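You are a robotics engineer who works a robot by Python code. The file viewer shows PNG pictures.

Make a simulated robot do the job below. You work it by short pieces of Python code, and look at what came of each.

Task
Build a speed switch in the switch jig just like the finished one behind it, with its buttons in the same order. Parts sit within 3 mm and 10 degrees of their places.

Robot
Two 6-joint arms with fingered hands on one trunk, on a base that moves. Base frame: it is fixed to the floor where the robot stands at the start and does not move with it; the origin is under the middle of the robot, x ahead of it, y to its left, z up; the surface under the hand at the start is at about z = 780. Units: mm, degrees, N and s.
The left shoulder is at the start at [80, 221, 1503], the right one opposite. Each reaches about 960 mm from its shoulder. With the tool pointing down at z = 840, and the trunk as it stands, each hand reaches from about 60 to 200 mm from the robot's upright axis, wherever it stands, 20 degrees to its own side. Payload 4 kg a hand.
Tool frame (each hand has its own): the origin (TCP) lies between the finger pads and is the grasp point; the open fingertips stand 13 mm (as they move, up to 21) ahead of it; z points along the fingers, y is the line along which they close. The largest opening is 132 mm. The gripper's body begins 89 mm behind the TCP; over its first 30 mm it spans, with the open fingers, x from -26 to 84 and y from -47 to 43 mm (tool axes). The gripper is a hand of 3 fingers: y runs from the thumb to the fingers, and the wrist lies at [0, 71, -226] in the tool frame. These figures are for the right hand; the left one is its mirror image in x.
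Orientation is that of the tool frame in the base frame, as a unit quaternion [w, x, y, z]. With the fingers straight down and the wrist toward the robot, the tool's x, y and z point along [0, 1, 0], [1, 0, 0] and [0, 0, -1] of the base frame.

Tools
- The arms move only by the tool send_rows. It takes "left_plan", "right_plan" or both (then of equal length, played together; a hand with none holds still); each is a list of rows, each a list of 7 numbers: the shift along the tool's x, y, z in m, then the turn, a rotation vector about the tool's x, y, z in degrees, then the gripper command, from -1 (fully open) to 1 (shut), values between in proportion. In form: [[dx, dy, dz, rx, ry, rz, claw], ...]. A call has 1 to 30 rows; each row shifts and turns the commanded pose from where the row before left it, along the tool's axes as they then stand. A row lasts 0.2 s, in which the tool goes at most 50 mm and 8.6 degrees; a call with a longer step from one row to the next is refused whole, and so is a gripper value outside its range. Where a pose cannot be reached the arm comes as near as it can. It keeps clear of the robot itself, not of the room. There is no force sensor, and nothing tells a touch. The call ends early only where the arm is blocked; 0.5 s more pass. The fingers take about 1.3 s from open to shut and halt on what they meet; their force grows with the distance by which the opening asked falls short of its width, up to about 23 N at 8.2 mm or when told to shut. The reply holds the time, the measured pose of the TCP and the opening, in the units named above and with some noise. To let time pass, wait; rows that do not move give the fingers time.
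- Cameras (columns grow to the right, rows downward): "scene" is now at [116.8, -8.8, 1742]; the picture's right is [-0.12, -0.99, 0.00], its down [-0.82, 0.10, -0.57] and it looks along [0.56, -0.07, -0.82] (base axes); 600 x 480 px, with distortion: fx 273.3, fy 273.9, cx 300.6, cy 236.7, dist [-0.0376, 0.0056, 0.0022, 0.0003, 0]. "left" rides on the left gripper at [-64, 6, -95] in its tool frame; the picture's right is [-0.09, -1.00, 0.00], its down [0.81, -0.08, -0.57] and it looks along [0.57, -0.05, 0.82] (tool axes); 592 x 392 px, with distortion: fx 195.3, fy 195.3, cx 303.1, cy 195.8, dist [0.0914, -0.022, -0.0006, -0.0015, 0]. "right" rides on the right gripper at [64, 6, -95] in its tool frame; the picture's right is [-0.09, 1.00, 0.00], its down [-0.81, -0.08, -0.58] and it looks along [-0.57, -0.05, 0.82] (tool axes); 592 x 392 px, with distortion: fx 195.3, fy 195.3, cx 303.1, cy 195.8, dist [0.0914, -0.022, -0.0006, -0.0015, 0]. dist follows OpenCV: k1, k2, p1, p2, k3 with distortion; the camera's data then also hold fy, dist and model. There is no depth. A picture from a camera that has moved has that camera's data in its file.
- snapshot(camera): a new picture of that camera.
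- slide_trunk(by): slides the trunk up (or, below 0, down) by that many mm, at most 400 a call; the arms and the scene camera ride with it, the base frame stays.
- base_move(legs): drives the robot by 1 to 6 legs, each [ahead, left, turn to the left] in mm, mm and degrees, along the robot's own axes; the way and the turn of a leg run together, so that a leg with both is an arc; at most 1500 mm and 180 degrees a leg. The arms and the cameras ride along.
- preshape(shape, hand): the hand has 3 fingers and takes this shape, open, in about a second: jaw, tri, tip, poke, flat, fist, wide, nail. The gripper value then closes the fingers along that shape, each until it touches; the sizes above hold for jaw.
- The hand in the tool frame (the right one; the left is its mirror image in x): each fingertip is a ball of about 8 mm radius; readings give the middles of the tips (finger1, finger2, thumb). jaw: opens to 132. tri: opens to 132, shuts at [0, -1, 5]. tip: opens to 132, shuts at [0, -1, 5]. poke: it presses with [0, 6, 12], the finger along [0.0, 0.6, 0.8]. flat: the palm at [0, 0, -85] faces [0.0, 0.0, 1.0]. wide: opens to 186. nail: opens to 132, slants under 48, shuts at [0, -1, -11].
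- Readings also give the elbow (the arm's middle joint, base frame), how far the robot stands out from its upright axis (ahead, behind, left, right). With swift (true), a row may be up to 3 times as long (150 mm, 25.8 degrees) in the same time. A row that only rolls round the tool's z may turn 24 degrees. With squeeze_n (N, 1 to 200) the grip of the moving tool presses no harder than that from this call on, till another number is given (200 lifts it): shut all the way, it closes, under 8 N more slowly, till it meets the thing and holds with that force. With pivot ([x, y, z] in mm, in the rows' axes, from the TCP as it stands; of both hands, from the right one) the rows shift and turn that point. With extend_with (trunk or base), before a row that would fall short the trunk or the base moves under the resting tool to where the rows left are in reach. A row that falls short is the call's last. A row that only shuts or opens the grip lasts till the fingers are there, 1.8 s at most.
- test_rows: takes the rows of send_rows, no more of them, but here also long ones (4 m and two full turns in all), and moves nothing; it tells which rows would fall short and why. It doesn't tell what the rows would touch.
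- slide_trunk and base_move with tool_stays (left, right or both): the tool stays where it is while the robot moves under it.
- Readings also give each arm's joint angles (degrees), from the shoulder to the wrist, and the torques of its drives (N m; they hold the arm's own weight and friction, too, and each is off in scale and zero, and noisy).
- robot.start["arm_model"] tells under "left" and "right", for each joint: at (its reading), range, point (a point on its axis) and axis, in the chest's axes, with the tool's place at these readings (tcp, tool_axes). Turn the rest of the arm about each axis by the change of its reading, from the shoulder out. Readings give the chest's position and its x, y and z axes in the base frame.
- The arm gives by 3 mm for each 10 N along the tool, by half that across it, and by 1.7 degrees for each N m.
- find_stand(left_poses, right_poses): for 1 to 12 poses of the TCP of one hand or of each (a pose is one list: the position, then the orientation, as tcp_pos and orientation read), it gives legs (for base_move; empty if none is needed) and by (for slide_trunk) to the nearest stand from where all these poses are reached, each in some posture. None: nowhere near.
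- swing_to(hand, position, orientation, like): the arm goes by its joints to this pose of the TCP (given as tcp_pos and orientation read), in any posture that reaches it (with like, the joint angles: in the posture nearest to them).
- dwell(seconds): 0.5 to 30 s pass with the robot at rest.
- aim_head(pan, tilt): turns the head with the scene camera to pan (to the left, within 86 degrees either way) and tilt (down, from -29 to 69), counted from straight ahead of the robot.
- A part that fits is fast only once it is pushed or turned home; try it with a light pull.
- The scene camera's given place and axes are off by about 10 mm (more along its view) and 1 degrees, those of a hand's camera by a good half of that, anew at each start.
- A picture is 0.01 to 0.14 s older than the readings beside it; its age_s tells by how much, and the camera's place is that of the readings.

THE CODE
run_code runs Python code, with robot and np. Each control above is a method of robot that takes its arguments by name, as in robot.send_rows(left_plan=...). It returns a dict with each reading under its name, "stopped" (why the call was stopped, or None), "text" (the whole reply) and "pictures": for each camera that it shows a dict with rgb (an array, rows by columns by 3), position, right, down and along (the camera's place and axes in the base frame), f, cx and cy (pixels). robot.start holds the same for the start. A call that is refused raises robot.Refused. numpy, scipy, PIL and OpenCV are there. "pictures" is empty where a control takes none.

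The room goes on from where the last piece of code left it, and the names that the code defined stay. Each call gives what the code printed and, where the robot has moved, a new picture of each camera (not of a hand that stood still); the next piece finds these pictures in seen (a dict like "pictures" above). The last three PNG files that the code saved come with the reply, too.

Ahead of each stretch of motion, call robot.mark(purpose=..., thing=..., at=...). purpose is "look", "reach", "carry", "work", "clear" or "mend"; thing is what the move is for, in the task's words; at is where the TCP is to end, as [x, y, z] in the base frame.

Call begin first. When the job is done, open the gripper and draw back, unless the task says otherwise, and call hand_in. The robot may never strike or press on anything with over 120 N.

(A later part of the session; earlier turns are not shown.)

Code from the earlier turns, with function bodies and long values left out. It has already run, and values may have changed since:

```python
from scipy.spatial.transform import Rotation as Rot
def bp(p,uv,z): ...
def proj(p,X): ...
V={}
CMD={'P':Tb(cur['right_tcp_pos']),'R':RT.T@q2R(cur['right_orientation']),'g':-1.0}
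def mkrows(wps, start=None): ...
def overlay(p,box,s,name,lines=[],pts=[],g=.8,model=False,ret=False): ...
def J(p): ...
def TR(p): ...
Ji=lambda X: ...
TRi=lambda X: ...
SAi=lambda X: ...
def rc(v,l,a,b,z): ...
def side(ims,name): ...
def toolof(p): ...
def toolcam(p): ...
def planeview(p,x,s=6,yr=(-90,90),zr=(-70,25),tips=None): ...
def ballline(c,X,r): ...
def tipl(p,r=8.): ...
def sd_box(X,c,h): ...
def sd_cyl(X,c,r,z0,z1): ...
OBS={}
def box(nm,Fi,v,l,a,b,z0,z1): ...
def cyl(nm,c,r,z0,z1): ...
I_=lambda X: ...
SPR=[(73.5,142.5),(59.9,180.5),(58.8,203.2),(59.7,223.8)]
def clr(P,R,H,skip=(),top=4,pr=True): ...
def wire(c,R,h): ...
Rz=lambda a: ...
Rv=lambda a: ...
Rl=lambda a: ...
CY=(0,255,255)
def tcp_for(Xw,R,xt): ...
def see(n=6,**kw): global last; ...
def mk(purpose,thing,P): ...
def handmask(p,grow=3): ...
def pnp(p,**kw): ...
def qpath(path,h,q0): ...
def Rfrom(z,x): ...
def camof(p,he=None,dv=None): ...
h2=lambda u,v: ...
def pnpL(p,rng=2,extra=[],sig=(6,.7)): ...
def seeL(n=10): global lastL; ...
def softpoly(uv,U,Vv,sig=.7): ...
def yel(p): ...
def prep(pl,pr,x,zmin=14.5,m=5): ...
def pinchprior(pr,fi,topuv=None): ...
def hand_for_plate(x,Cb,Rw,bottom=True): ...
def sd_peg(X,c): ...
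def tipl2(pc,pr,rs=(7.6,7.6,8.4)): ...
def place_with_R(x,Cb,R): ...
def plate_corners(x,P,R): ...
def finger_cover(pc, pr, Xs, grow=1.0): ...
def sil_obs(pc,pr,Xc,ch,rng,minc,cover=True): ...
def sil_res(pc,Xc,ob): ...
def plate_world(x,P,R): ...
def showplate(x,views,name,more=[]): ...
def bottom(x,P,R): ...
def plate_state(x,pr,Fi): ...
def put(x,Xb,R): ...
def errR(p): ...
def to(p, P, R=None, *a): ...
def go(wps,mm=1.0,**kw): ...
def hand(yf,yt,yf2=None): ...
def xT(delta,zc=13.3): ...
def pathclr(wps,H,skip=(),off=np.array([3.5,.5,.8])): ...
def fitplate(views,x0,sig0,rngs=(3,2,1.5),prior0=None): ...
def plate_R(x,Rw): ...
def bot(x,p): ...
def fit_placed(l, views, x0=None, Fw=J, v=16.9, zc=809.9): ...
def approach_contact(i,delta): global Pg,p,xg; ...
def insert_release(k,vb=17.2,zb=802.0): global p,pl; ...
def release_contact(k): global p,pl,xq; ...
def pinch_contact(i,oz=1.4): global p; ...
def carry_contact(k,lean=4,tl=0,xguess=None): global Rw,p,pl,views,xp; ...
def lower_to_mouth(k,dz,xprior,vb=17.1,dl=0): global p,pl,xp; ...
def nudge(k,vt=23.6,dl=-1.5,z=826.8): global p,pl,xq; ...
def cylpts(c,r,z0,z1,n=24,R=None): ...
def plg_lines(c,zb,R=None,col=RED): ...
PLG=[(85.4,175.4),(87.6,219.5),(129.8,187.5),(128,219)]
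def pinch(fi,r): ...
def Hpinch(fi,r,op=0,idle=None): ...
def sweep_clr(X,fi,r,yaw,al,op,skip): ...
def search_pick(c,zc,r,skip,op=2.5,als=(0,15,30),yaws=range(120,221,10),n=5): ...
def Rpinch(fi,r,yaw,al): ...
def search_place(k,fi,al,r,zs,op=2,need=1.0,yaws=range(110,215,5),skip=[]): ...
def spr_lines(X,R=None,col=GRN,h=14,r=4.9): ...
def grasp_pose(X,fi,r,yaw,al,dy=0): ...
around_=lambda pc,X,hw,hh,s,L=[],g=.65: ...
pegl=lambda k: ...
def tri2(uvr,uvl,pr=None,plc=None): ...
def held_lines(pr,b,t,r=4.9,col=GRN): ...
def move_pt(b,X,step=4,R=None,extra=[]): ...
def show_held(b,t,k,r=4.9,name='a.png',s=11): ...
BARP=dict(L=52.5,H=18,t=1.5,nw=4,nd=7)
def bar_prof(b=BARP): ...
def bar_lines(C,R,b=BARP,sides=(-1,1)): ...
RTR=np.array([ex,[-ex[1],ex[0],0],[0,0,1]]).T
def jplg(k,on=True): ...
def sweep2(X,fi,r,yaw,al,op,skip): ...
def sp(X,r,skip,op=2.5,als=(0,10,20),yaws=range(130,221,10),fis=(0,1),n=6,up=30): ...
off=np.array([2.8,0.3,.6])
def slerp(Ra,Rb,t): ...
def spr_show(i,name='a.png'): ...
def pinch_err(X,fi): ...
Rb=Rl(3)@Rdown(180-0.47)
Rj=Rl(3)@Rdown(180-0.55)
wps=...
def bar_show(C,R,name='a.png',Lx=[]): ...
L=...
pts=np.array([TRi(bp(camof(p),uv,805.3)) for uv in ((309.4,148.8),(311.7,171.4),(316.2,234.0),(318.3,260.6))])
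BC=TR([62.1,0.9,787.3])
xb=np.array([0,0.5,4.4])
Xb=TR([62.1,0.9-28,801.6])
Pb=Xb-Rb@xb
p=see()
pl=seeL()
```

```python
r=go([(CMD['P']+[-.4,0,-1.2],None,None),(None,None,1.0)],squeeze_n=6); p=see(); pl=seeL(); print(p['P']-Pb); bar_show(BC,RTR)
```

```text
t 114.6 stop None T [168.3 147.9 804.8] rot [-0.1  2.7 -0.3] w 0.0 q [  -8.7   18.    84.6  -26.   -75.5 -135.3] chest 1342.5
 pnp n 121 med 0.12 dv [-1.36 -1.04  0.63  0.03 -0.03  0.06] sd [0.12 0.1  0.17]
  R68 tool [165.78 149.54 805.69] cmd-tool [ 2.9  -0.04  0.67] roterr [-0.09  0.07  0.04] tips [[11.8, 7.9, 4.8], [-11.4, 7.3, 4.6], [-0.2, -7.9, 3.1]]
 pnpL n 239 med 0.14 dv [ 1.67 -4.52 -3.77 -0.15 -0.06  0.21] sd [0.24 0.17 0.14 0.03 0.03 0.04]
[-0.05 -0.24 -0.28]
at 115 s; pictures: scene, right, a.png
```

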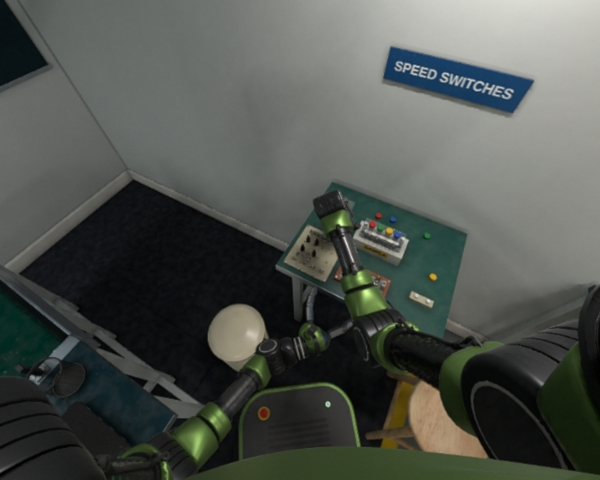

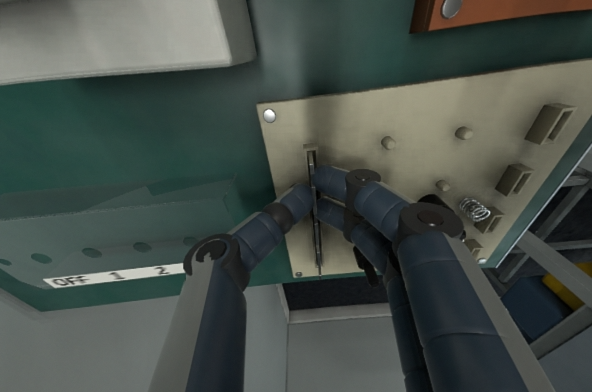

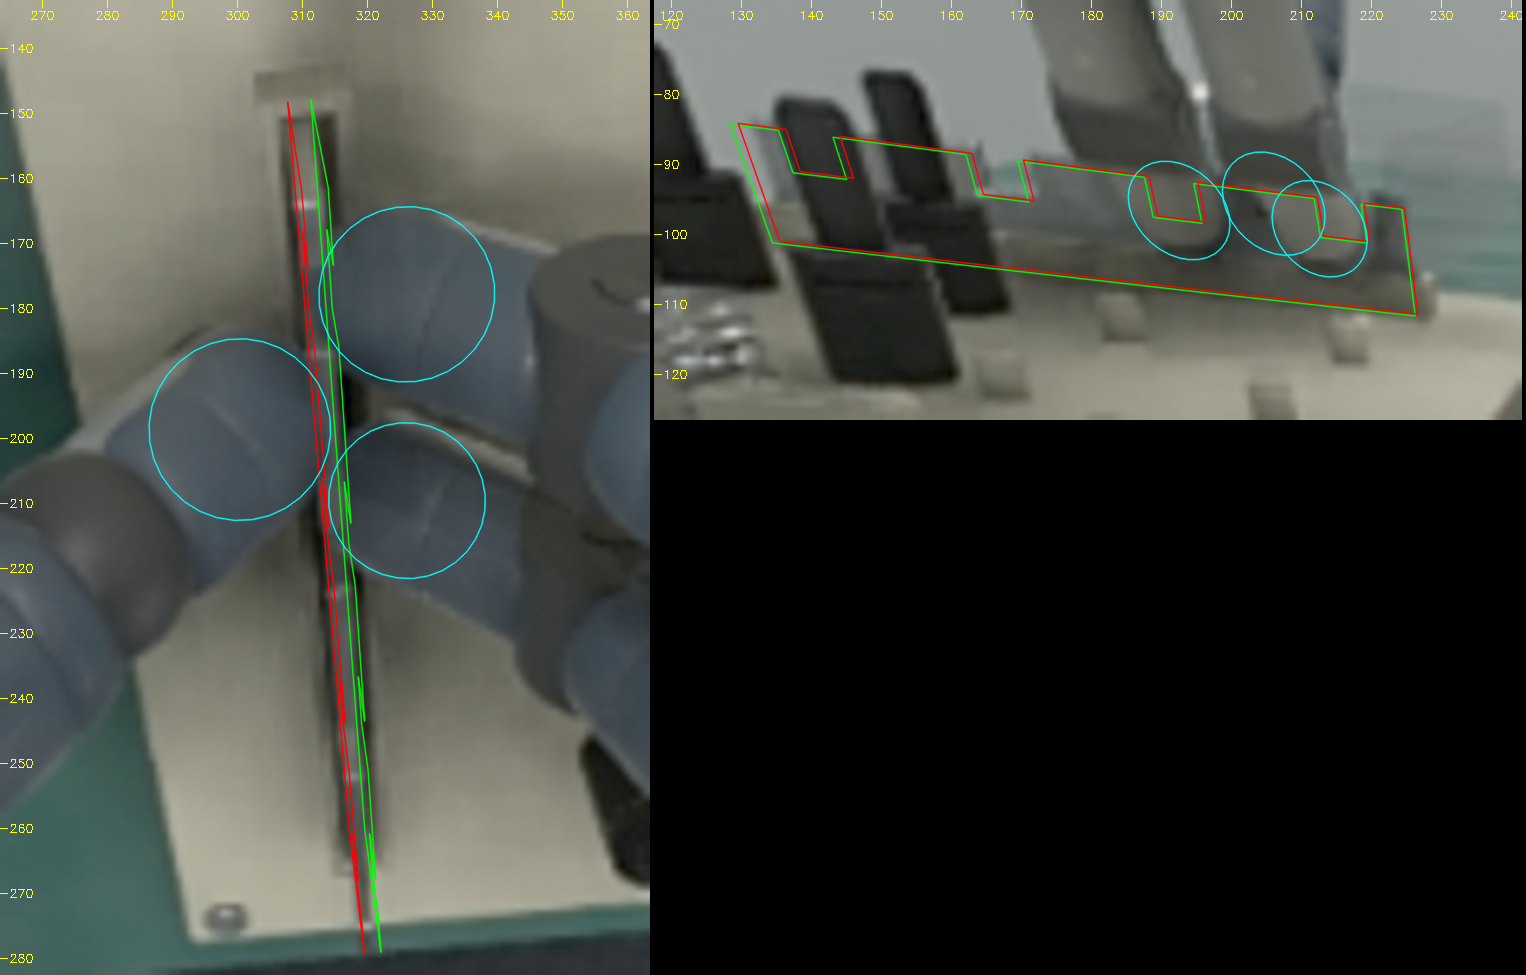

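```python
bb=p['R'].T@(BC+[0,0,1.5]-p['P']); Rbb=p['R'].T@RTR
for k in ('tbar',): OBS.pop(k)
Pj=J([-17.1,0,799.5])-Rj@bb; print(bb,Pj)
mk('carry','latch bar',Pj)
P0=CMD['P'].copy()
wps=[(P0+[0,0,5],None,None,5),(P0+[0,0,16],None,None,11),(P0+[0,-6,36],None,None,21),(P0+[-8,-30,52],None,None,30),(Pj+off+[8,25,44],Rj,None,42),(Pj+off+[0,0,36],Rj,None,28),(Pj+off+[0,0,24],Rj,None,12)]
pathclr(wps,hand(8,-8))
rows,path,e=mkrows(wps)
G=np.array([[0,l,0] for l in np.linspace(-53,53,54)])
print([round(min(f((P-off+R@bb)+G).min() for k,f in OBS.items() if k not in('tbrim','tray','table')),1) for P,R in path])
r=go(wps); p=see(); pl=seeL()
def held_bar(name='a.png'):
    C=p['P']+p['R']@bb; R=p['R']@Rbb; L=bar_lines(C,R); Ls=[(np.array([J(x) for x in rc(-17.1,0,a,b,z)]),CY) for a,b,z in ((2.3,54.3,805.3),)]
    print('ends',Ji(C+R@[0,-53,0]),Ji(C+R@[0,53,0]),'lean',np.degrees(R[0,2]).round(1))
    side([around_(p,C+[0,-15,3],36,78,6.5,L+Ls),around_(pl,C+[0,0,2],76,34,7,L+Ls)],name)
held_bar()
```

```text
[-28.29  -0.15  16.81] [ 59.96 -30.1  816.31]
clear [4.8, 15.6, 34.4, 39.5, 26.7, 22.7, 23.2, 24.9, 19.9, 10.6] margin [36, 36, 34, 31, 29, 27, 26, 24, 22, 23]
[np.float64(28.7), np.float64(28.8), np.float64(32.5), np.float64(32.2), np.float64(26.9), np.float64(26.4), np.float64(13.8), np.float64(14.1), np.float64(9.9), np.float64(7.7)]
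t 117.2 stop None T [ 62.3 -31.4 842. ] rot [-0.3  3.  -0.4] w 0.0 q [   2.1  -10.1  124.2  -19.7  -82.4 -149.6] chest 1342.3
 pnp n 245 med 0.11 dv [-0.82 -0.   -0.22  0.08  0.02  0.02] sd [0.15 0.08 0.12]
  R69 tool [ 59.23 -30.14 842.27] cmd-tool [ 3.53  0.34 -1.36] roterr [-0.21  0.02  0.08] tips [[12.1, 7.0, 5.3], [-11.4, 7.3, 4.6], [-0.9, -8.4, 3.8]]
 pnpL n 197 med 0.12 dv [ 1.8  -4.6  -3.81 -0.16 -0.04  0.21] sd [0.24 0.16 0.15 0.02 0.03 0.04]
ends [-17.86 -53.11 825.42] [-17.89  52.89 825.29] lean 0.3
at 117 s; pictures: scene, right, a.png
```

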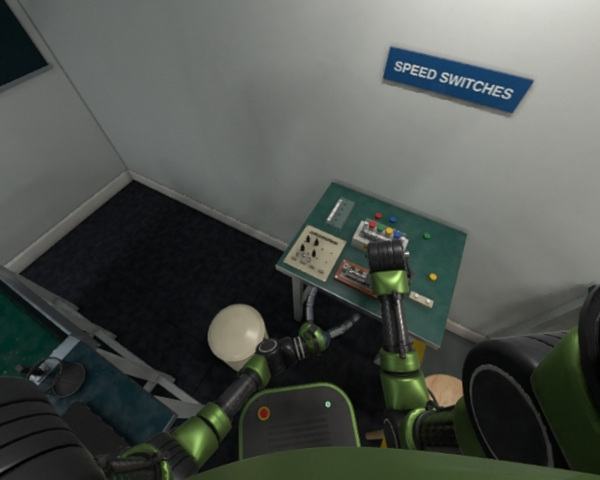

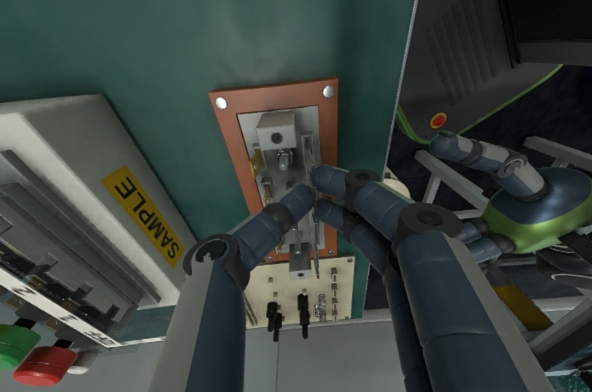

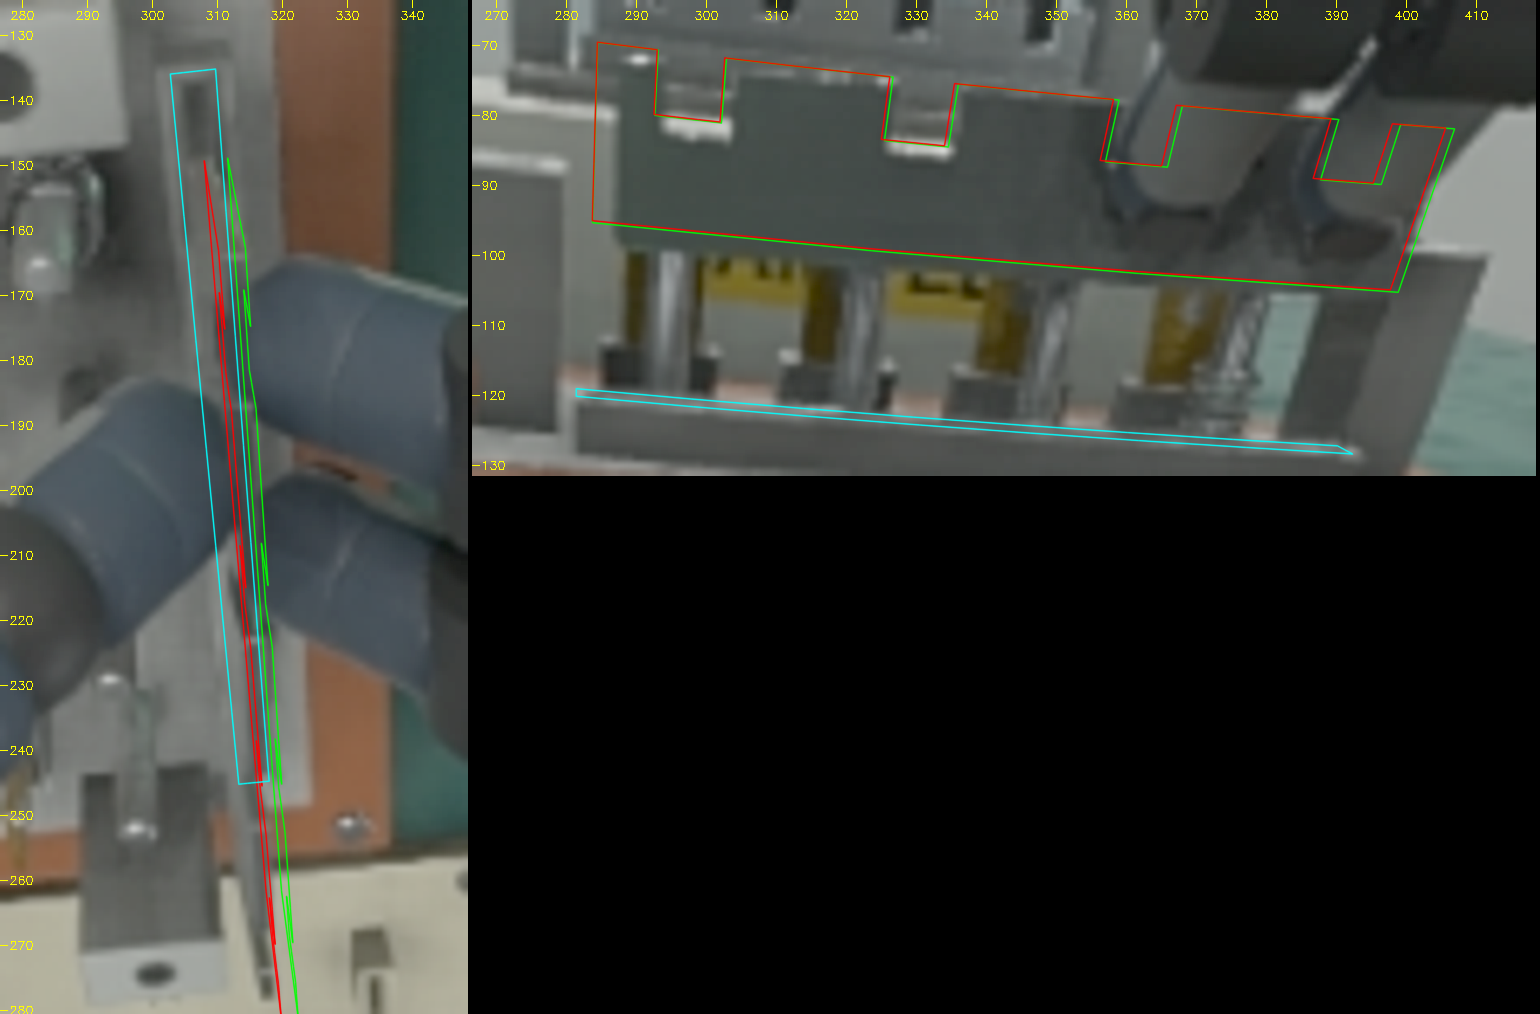

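```python
def stretch(p,box,s,lo=None,hi=None,lines=[]):
    q=dict(p); a=p['rgb'].astype(float); c=a[box[1]:box[3],box[0]:box[2]]
    lo=np.percentile(c,2) if lo is None else lo; hi=np.percentile(c,98) if hi is None else hi
    q['rgb']=np.clip((a-lo)/(hi-lo)*255,0,255).astype(np.uint8)
    return overlay(q,box,s,None,lines,g=1,ret=True)
side([stretch(p,(295,128,327,190),14),stretch(p,(300,215,332,285),14)],'a.png')
a=stretch(pl,(278,62,345,108),11,lo=40,hi=150); b=stretch(pl,(345,68,412,114),11,lo=35,hi=130)
side([a,b],'b.png')
```

```text
at 117 s; pictures: a.png, b.png
```

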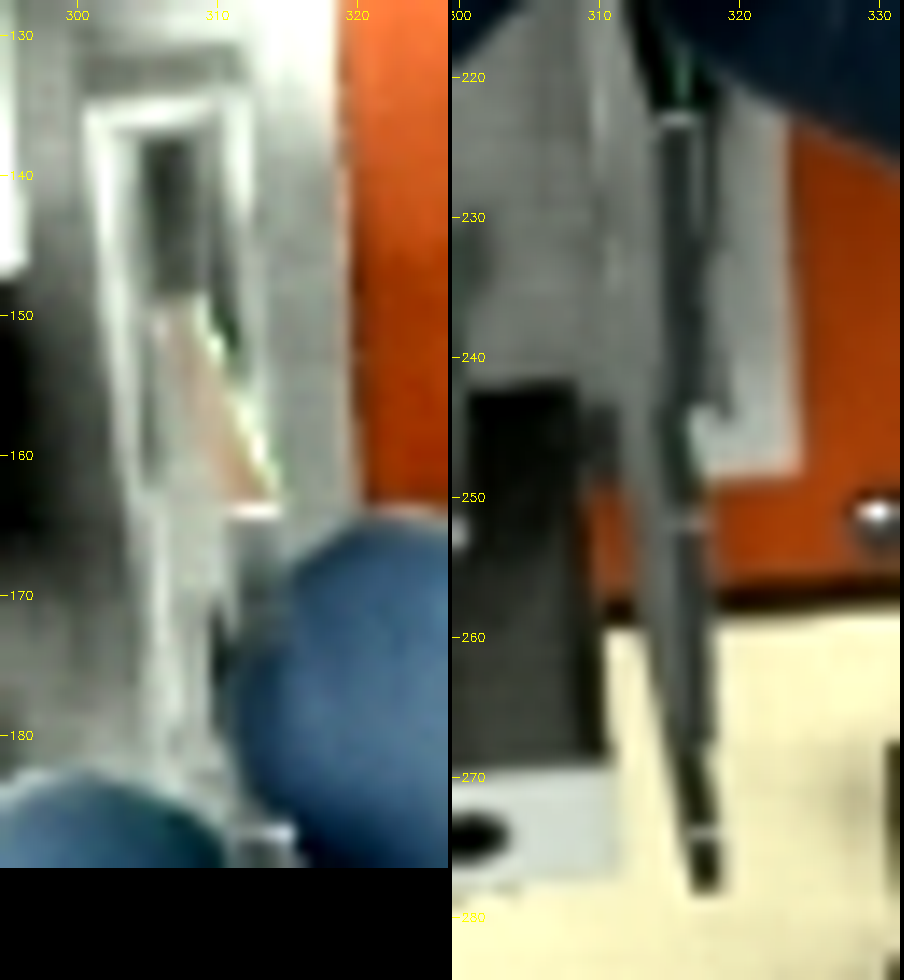

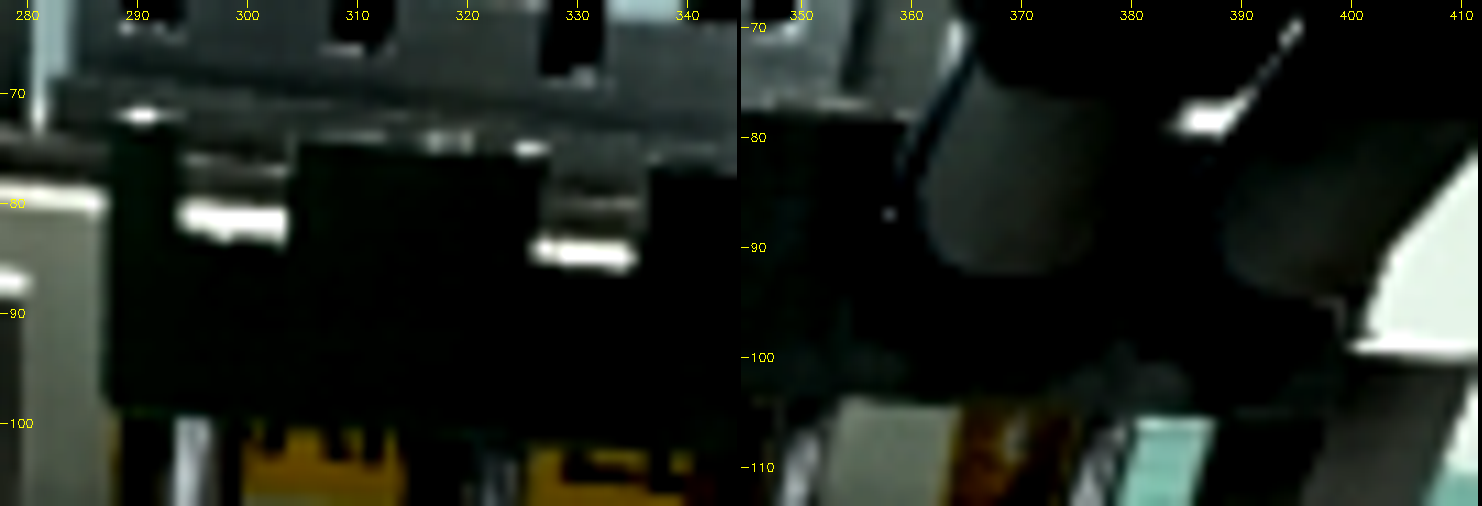

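```python
from scipy.optimize import least_squares
def fit_bar(oR,oL,eL,C0,R0):
    cR,cL=camof(p),camof(pl)
    def mod(x): return C0+x[:3],R0@Rot.from_rotvec(np.radians(x[3:6])).as_matrix()
    def f(x):
        C,R=mod(x); L=x[6]; r=[]
        sub=lambda b:np.array([b[0],np.sign(b[1])*L if abs(b[1])>50 else b[1],b[2]],float)
        for b,uv in oR: r+=list(proj(cR,C+R@sub(b))-uv)
        for b,uv in oL: r+=list((proj(cL,C+R@sub(b))-uv)*.7)
        U=proj(cL,C+np.c_[np.full(40,-1.),np.linspace(53,-53,40),np.zeros(40)]@R.T)
        for uv in eL: r.append((np.interp(uv[0],U[:,0],U[:,1])-uv[1])*.7)
        r.append((L-52.3)*.3)
        return np.array(r)
    s=least_squares(f,np.r_[np.zeros(6),52.3]); print(s.x.round(2),np.round(s.fun,1)); return mod(s.x)+(s.x[6],)
oR=[((0,-52,0),(307.3,148.6)),((0,-52,18),(312.5,164.0)),((0,-38,18),(313.4,187)),((0,-10,18),(315.6,223)),((0,18,18),(316.6,251.8)),((0,46,18),(317.4,274)),((0,52,18),(317.6,278.2)),((1,52,0),(312.5,259.3))]
oL=[((-1,52,0),(287.2,98.6)),((-1,52,18),(287.4,72.2)),((-1,46,11.7),(294,82.7)),((-1,38,11.7),(303.5,83.7)),((-1,18,11.7),(326,85.4)),((-1,10,11.7),(335.2,86.1))]
C,R,Lh=fit_bar(oR,oL,[(322,101.5),(358,104.2),(383,105.3)],p['P']+p['R']@bb,p['R']@Rbb)
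bb=p['R'].T@(C-p['P']); Rbb=p['R'].T@R; BARP['L']=Lh; held_bar()
print('slot near end',Ji(bp(camof(p),(306.4,136.8),805.3)), Ji(bp(camof(p),(303,136.8),805.3)), Ji(bp(camof(p),(310.2,136.4),805.3)))
```

```text
[ 2.63 -1.09 -0.83 -1.03 -4.78 -1.4  51.89] [ 0.1  0.8  0.1 -0.4  0.1 -0.7 -0.4 -0.2 -0.2 -0.9  0.1 -0.5  0.1 -0.5  0.3 -0.4 -0.8 -0.9 -0.6  0.3 -0.5 -0.2 -0.6 -0.3 -0.2 -0.1 -0.3 -0.1 -0.8
 -1.  -0.7 -0.1]
ends [-16.55 -54.16 825.48] [-13.91  51.79 823.56] lean -4.5
slot near end [-17.17 -53.44 805.3 ] [-14.94 -53.69 805.3 ] [-19.69 -53.43 805.3 ]
at 117 s; pictures: a.png
```

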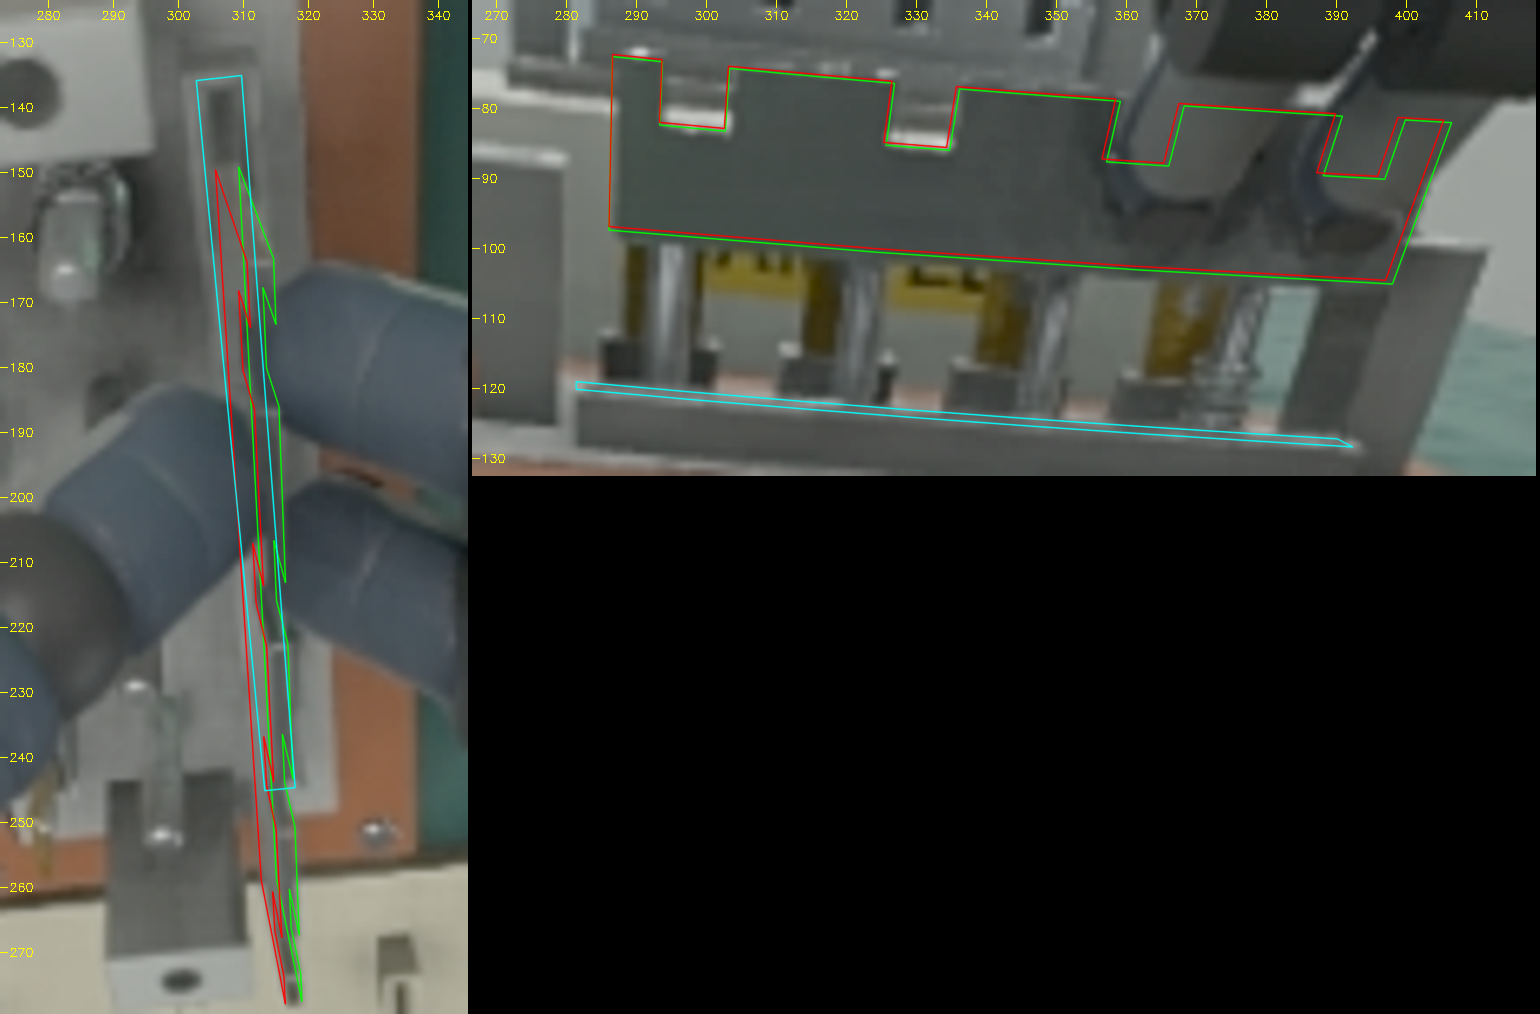

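```python
ex=J([1,0,0])-J([0,0,0]); RJ=np.array([ex,[-ex[1],ex[0],0],[0,0,1]]).T
def bar_pose(z,lean=-1.5,v=-17.15,l=0.3):
    R=RJ@Rl(lean)@Rbb.T; return J([v,l,z])-R@bb,R
print((RJ@Rl(-1.5))[:,2])
for z in (807.5,803,801,800):
    P,R=bar_pose(z); print(z,P.round(1),end=' '); clr(P,R,hand(7.5,-8.4),top=5); print('      ',end=' '); clr(P,R,hand(10.5,-11.5),top=5)
P,R=bar_pose(807.8)
r=go([to(p,P+[0,0,7],R,12),to(p,P,R,7)]); p=see(); pl=seeL(); held_bar()
```

```text
[-0.03  0.    1.  ]
807.5 [ 58.9 -29.  824.8] [(2.4, 'peg2', 'th:4'), (4.5, 'peg3', 'th:3'), (6.6, 's3', 'th:0'), (7.0, 'longslot', 'th:0'), (7.8, 'c2', 'th:8')]
       [(1.7, 'peg2', 'th:3'), (4.0, 'peg3', 'th:3'), (5.3, 's3', 'th:0'), (5.7, 'c2', 'th:8'), (7.0, 'c3', 'th:8')]
803 [ 58.9 -29.  820.3] [(1.3, 'peg2', 'th:5'), (2.7, 'longslot', 'th:0'), (3.5, 'peg3', 'th:5'), (4.4, 's3', 'th:1'), (4.8, 'c2', 'th:10')]
       [(1.1, 'peg2', 'th:4'), (2.8, 'c2', 'th:8'), (3.3, 's3', 'th:1'), (3.5, 'peg3', 'th:4'), (3.8, 'longslot', 'th:0')]
801 [ 58.9 -29.  818.3] [(0.8, 'longslot', 'th:0'), (1.0, 'peg2', 'th:5'), (3.3, 'peg3', 'th:5'), (3.5, 'c2', 'th:10'), (3.5, 's3', 'th:2')]
       [(1.0, 'peg2', 'th:4'), (1.7, 'c2', 'th:10'), (2.2, 'longslot', 'th:0'), (2.7, 's3', 'th:1'), (3.4, 'c3', 'th:10')]
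800 [ 58.9 -29.  817.3] [(-0.1, 'longslot', 'th:0'), (0.9, 'peg2', 'th:6'), (2.9, 'c2', 'th:10'), (3.2, 's3', 'th:2'), (3.3, 'peg3', 'th:6')]
       [(1.0, 'c2', 'th:10'), (1.0, 'peg2', 'th:4'), (1.5, 'longslot', 'th:0'), (2.3, 's3', 'th:2'), (2.8, 'c3', 'th:10')]
t 118.3 stop None T [ 60.5 -32.3 823. ] rot [0.7 6.  0.9] w 0.0 q [   4.2   -9.8  121.1  -15.8  -81.  -151.6] chest 1342.3
 pnp n 235 med 0.13 dv [-0.39  0.35  0.96  0.   -0.02 -0.02] sd [0.12 0.07 0.11]
  R70 tool [ 58.8  -30.29 823.89] cmd-tool [ 3.64  1.63 -0.16] roterr [-0.23  0.    0.12] tips [[12.1, 7.0, 5.3], [-11.4, 7.3, 4.6], [-0.9, -8.4, 3.8]]
 pnpL n 191 med 0.14 dv [ 1.78 -4.7  -3.85 -0.15 -0.06  0.21] sd [0.24 0.16 0.15 0.03 0.03 0.04]
ends [-17.22 -53.99 806.61] [-17.3   52.01 806.57] lean -1.5
at 118 s; pictures: scene, right, a.png
```

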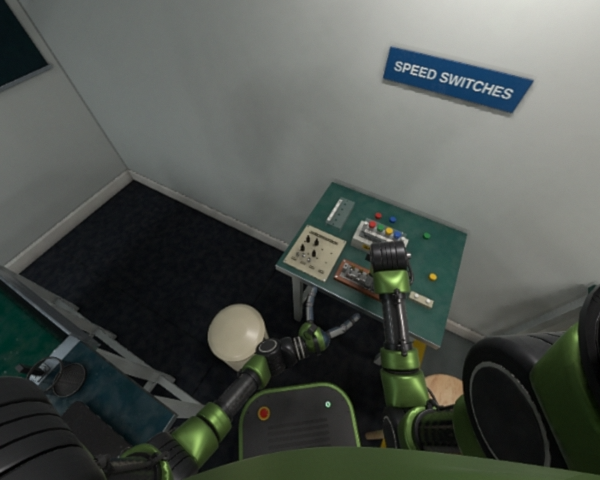

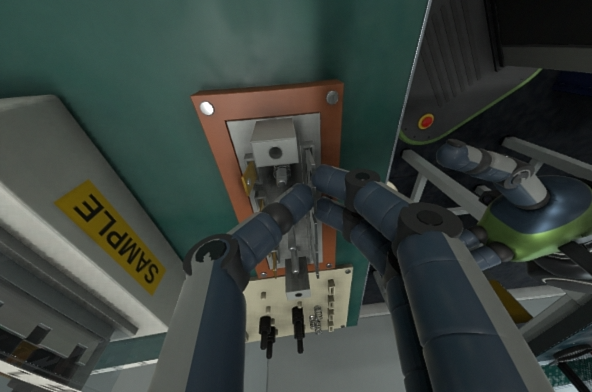

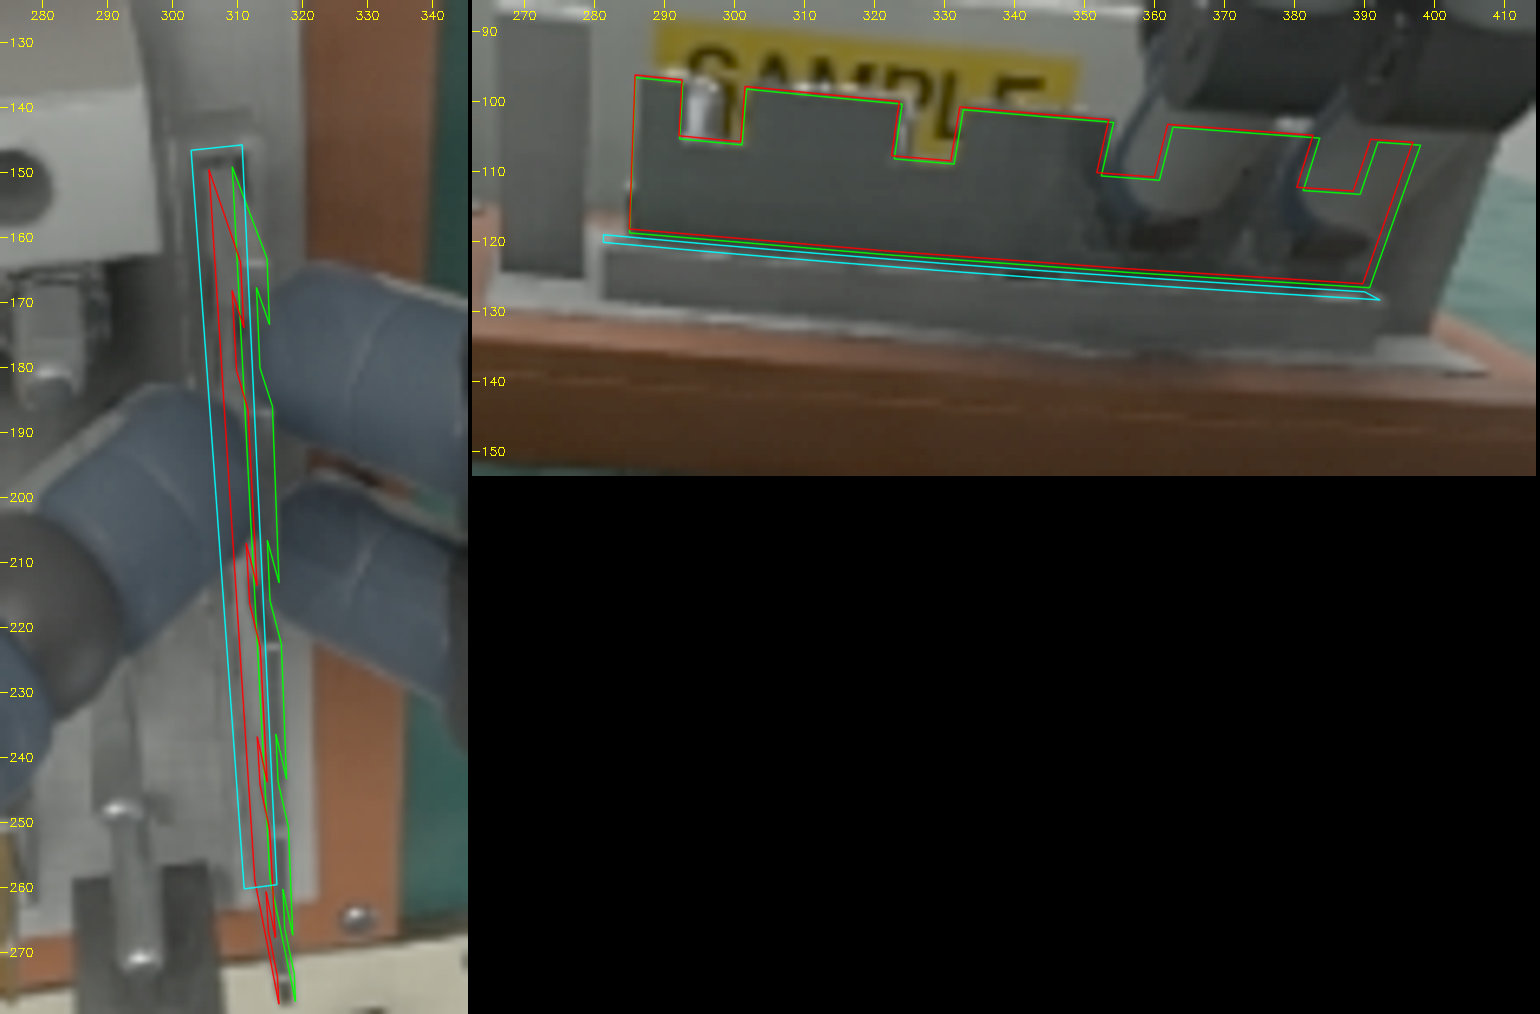

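```python
P,R=bar_pose(806.4,l=0.2); P2,_=bar_pose(801,l=0.1)
r=go([to(p,P,R,3),to(p,P2,R,2.8)]); p=see(); pl=seeL(); held_bar()
```

```text
t 119.4 stop None T [ 62.2 -28.8 817.7] rot [0.9 6.  0.9] w 0.0 q [   4.    -9.7  120.2  -16.   -80.2 -151.1] chest 1342.3
 pnp n 233 med 0.13 dv [-1.09  1.03 -0.11  0.03 -0.1  -0.05] sd [0.12 0.07 0.1 ]
  R71 tool [ 59.75 -28.24 818.72] cmd-tool [ 2.79  0.65 -0.59] roterr [-0.25 -0.1   0.16] tips [[12.1, 7.0, 5.3], [-11.7, 5.1, 5.4], [-0.9, -8.4, 3.8]]
 pnpL n 188 med 0.14 dv [ 1.8  -4.72 -3.89 -0.15 -0.07  0.21] sd [0.24 0.16 0.15 0.03 0.03 0.04]
ends [-16.27 -51.92 801.43] [-16.33  54.08 801.41] lean -1.6
at 119 s; pictures: scene, right, a.png
```

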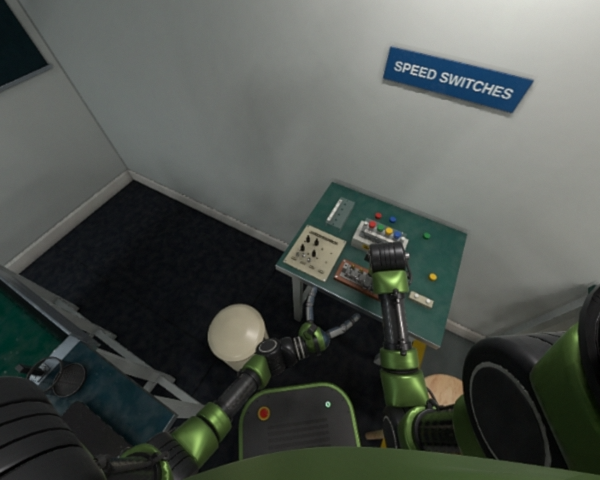

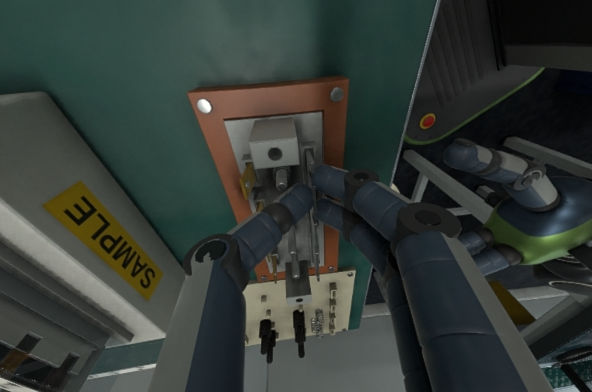

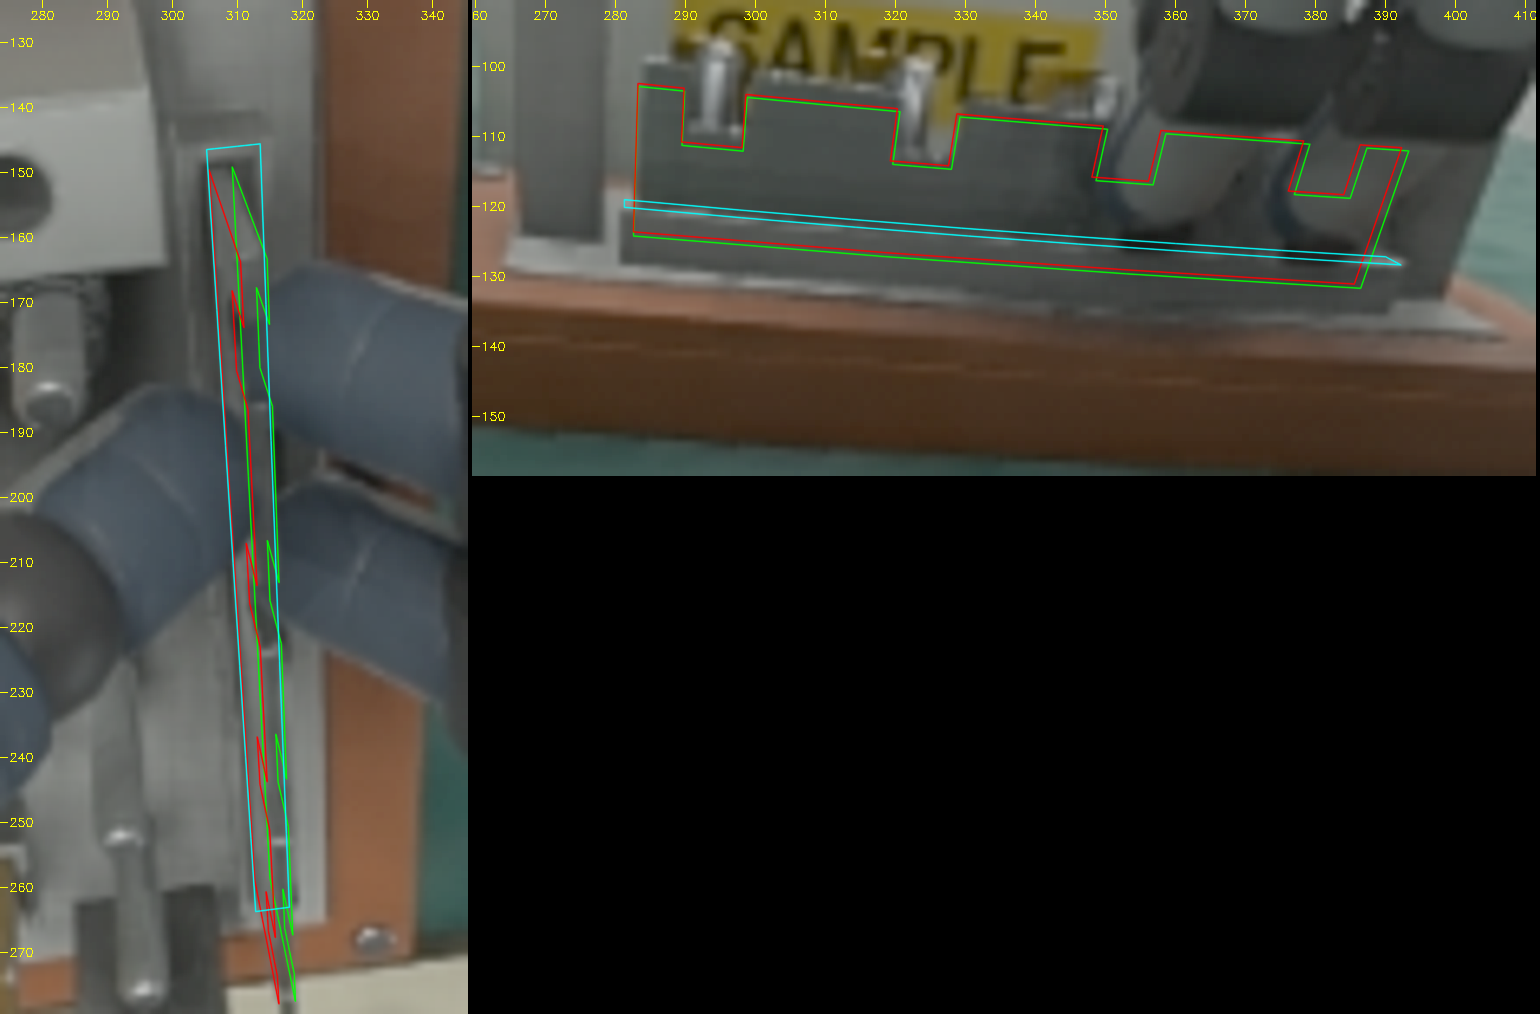

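```python
Ls=[(np.array([J(x) for x in rc(-17.1,0,a,b,z)]),CY) for a,b,z in ((2.3,53.5,805.3),(4.2,55.5,805.3))]
side([stretch(p,(297,138,327,192),14),stretch(p,(300,215,330,287),14,lo=45,hi=135),stretch(p,(300,215,330,287),14,lo=45,hi=135,lines=Ls),stretch(V['R70'],(300,215,330,287),14,lo=45,hi=135)],'a.png')
side([stretch(pl,(274,92,330,136),13,lo=50,hi=120),stretch(V['L47'] if 'L47' in V else pl,(274,92,330,136),13,lo=50,hi=120)],'b.png'); print(list(V)[-5:])
```

```text
['L46', 'R70', 'L47', 'R71', 'L48']
at 119 s; pictures: a.png, b.png
```

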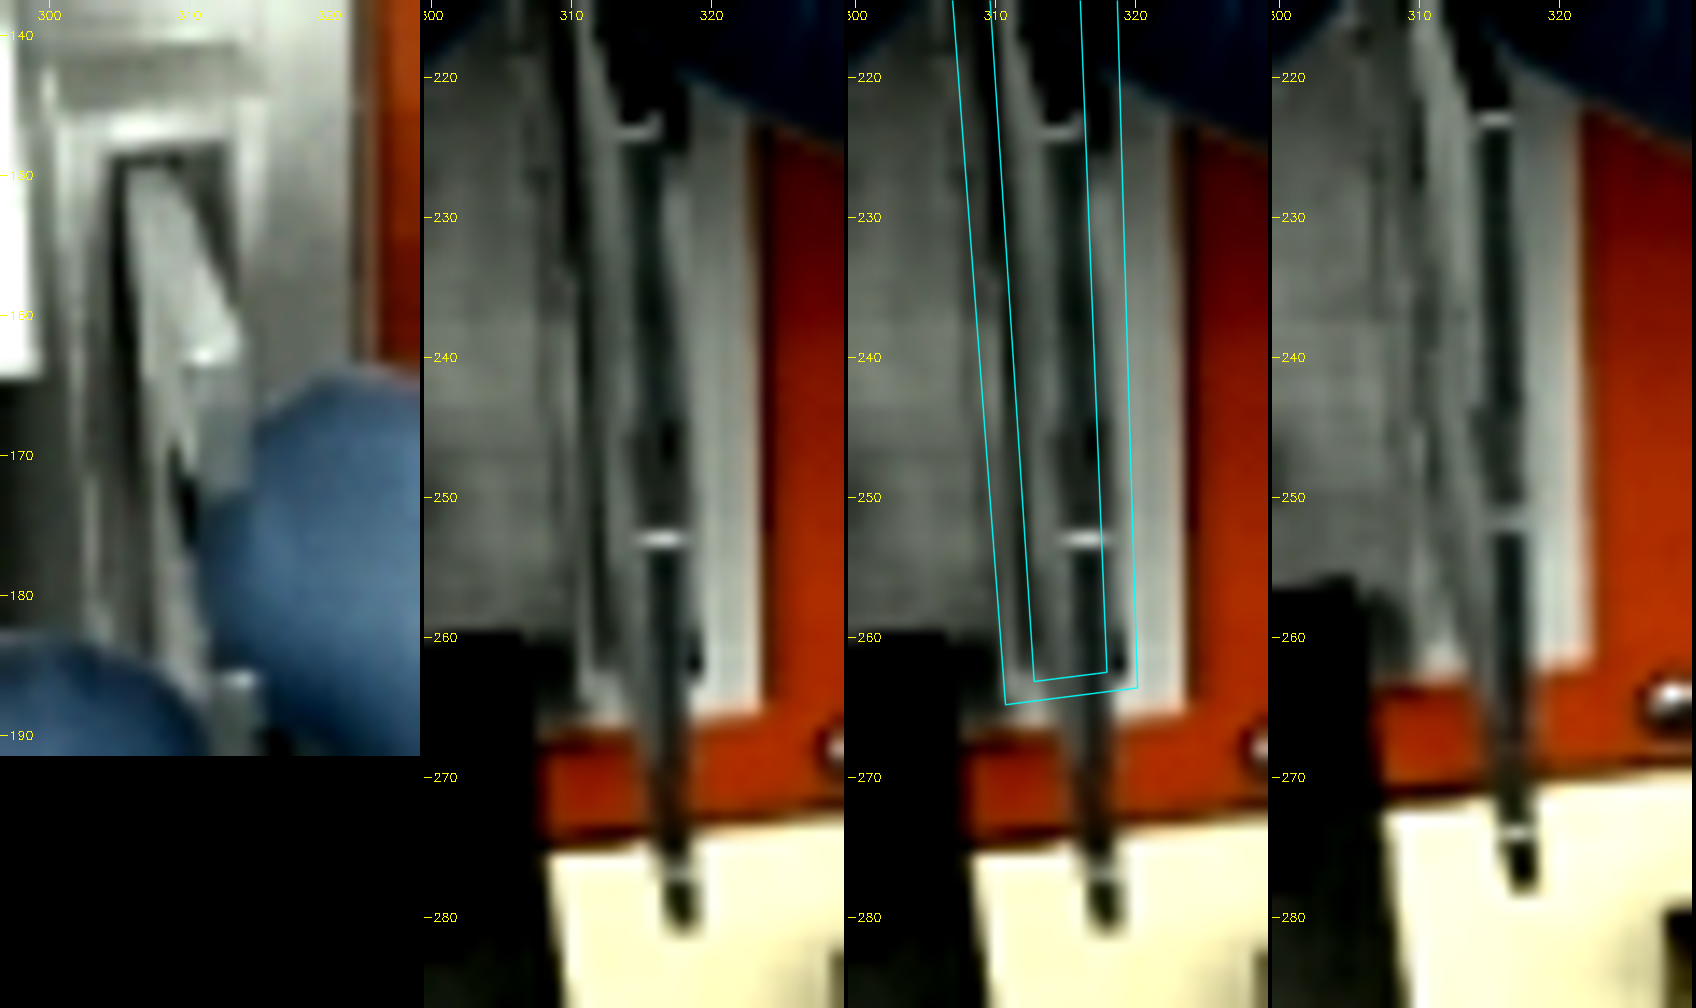

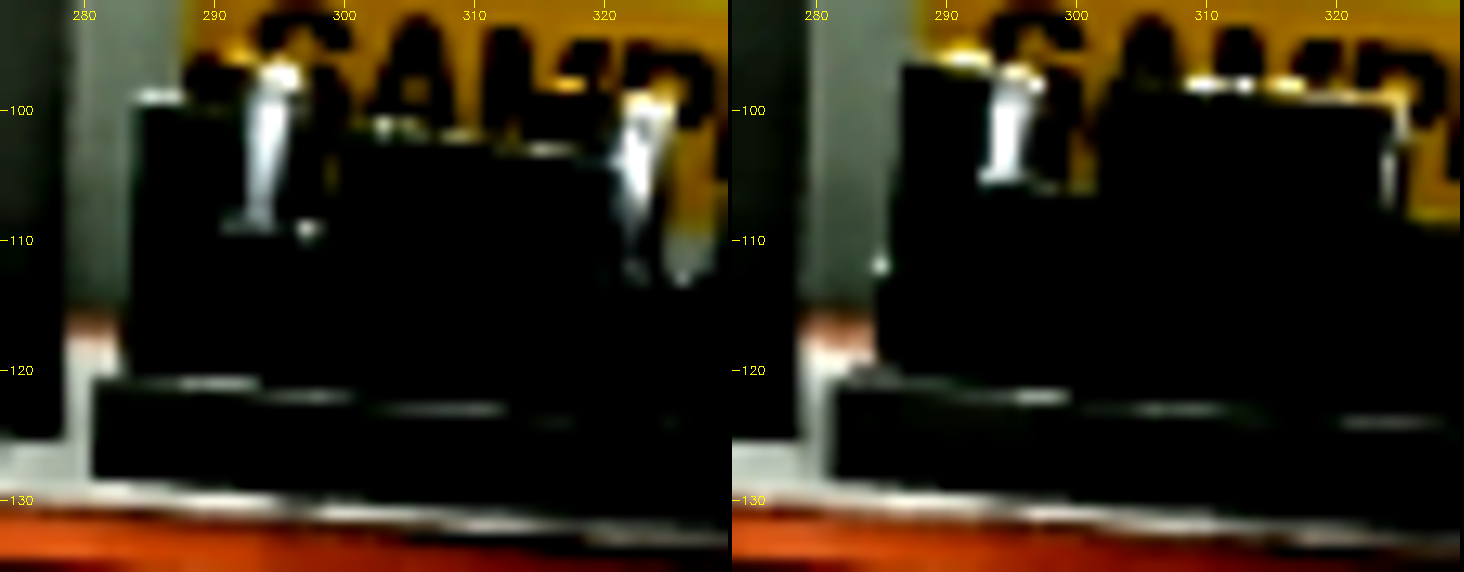

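```python
r=go([(CMD['P']+[-.6,-1.6,0],None,None),(CMD['P']+[-.6,-1.6,-1.0],None,None)]); p=see(); pl=seeL(); held_bar()
side([stretch(pl,(274,92,330,136),13,lo=30,hi=130),stretch(p,(297,138,327,192),11),stretch(p,(300,230,330,287),11,lo=45,hi=135)],'b.png')
```

```text
t 120.2 stop None T [ 60.7 -29.9 816. ] rot [0.7 6.  0.9] w 0.0 q [   4.    -9.9  120.1  -16.   -79.9 -151. ] chest 1342.3
 pnp n 232 med 0.14 dv [-0.49 -1.24 -0.29  0.05 -0.09 -0.02] sd [0.11 0.06 0.11]
  R72 tool [ 58.93 -29.   816.71] cmd-tool [ 3.01 -0.18  0.43] roterr [-0.28 -0.14  0.14] tips [[12.1, 7.0, 5.3], [-11.7, 5.1, 5.4], [-0.9, -8.4, 3.8]]
 pnpL n 190 med 0.14 dv [ 1.84 -4.71 -3.93 -0.15 -0.07  0.21] sd [0.24 0.16 0.15 0.03 0.03 0.04]
ends [-17.08 -52.71 799.43] [-17.1   53.29 799.36] lean -1.6
at 121 s; pictures: scene, a.png, b.png
```

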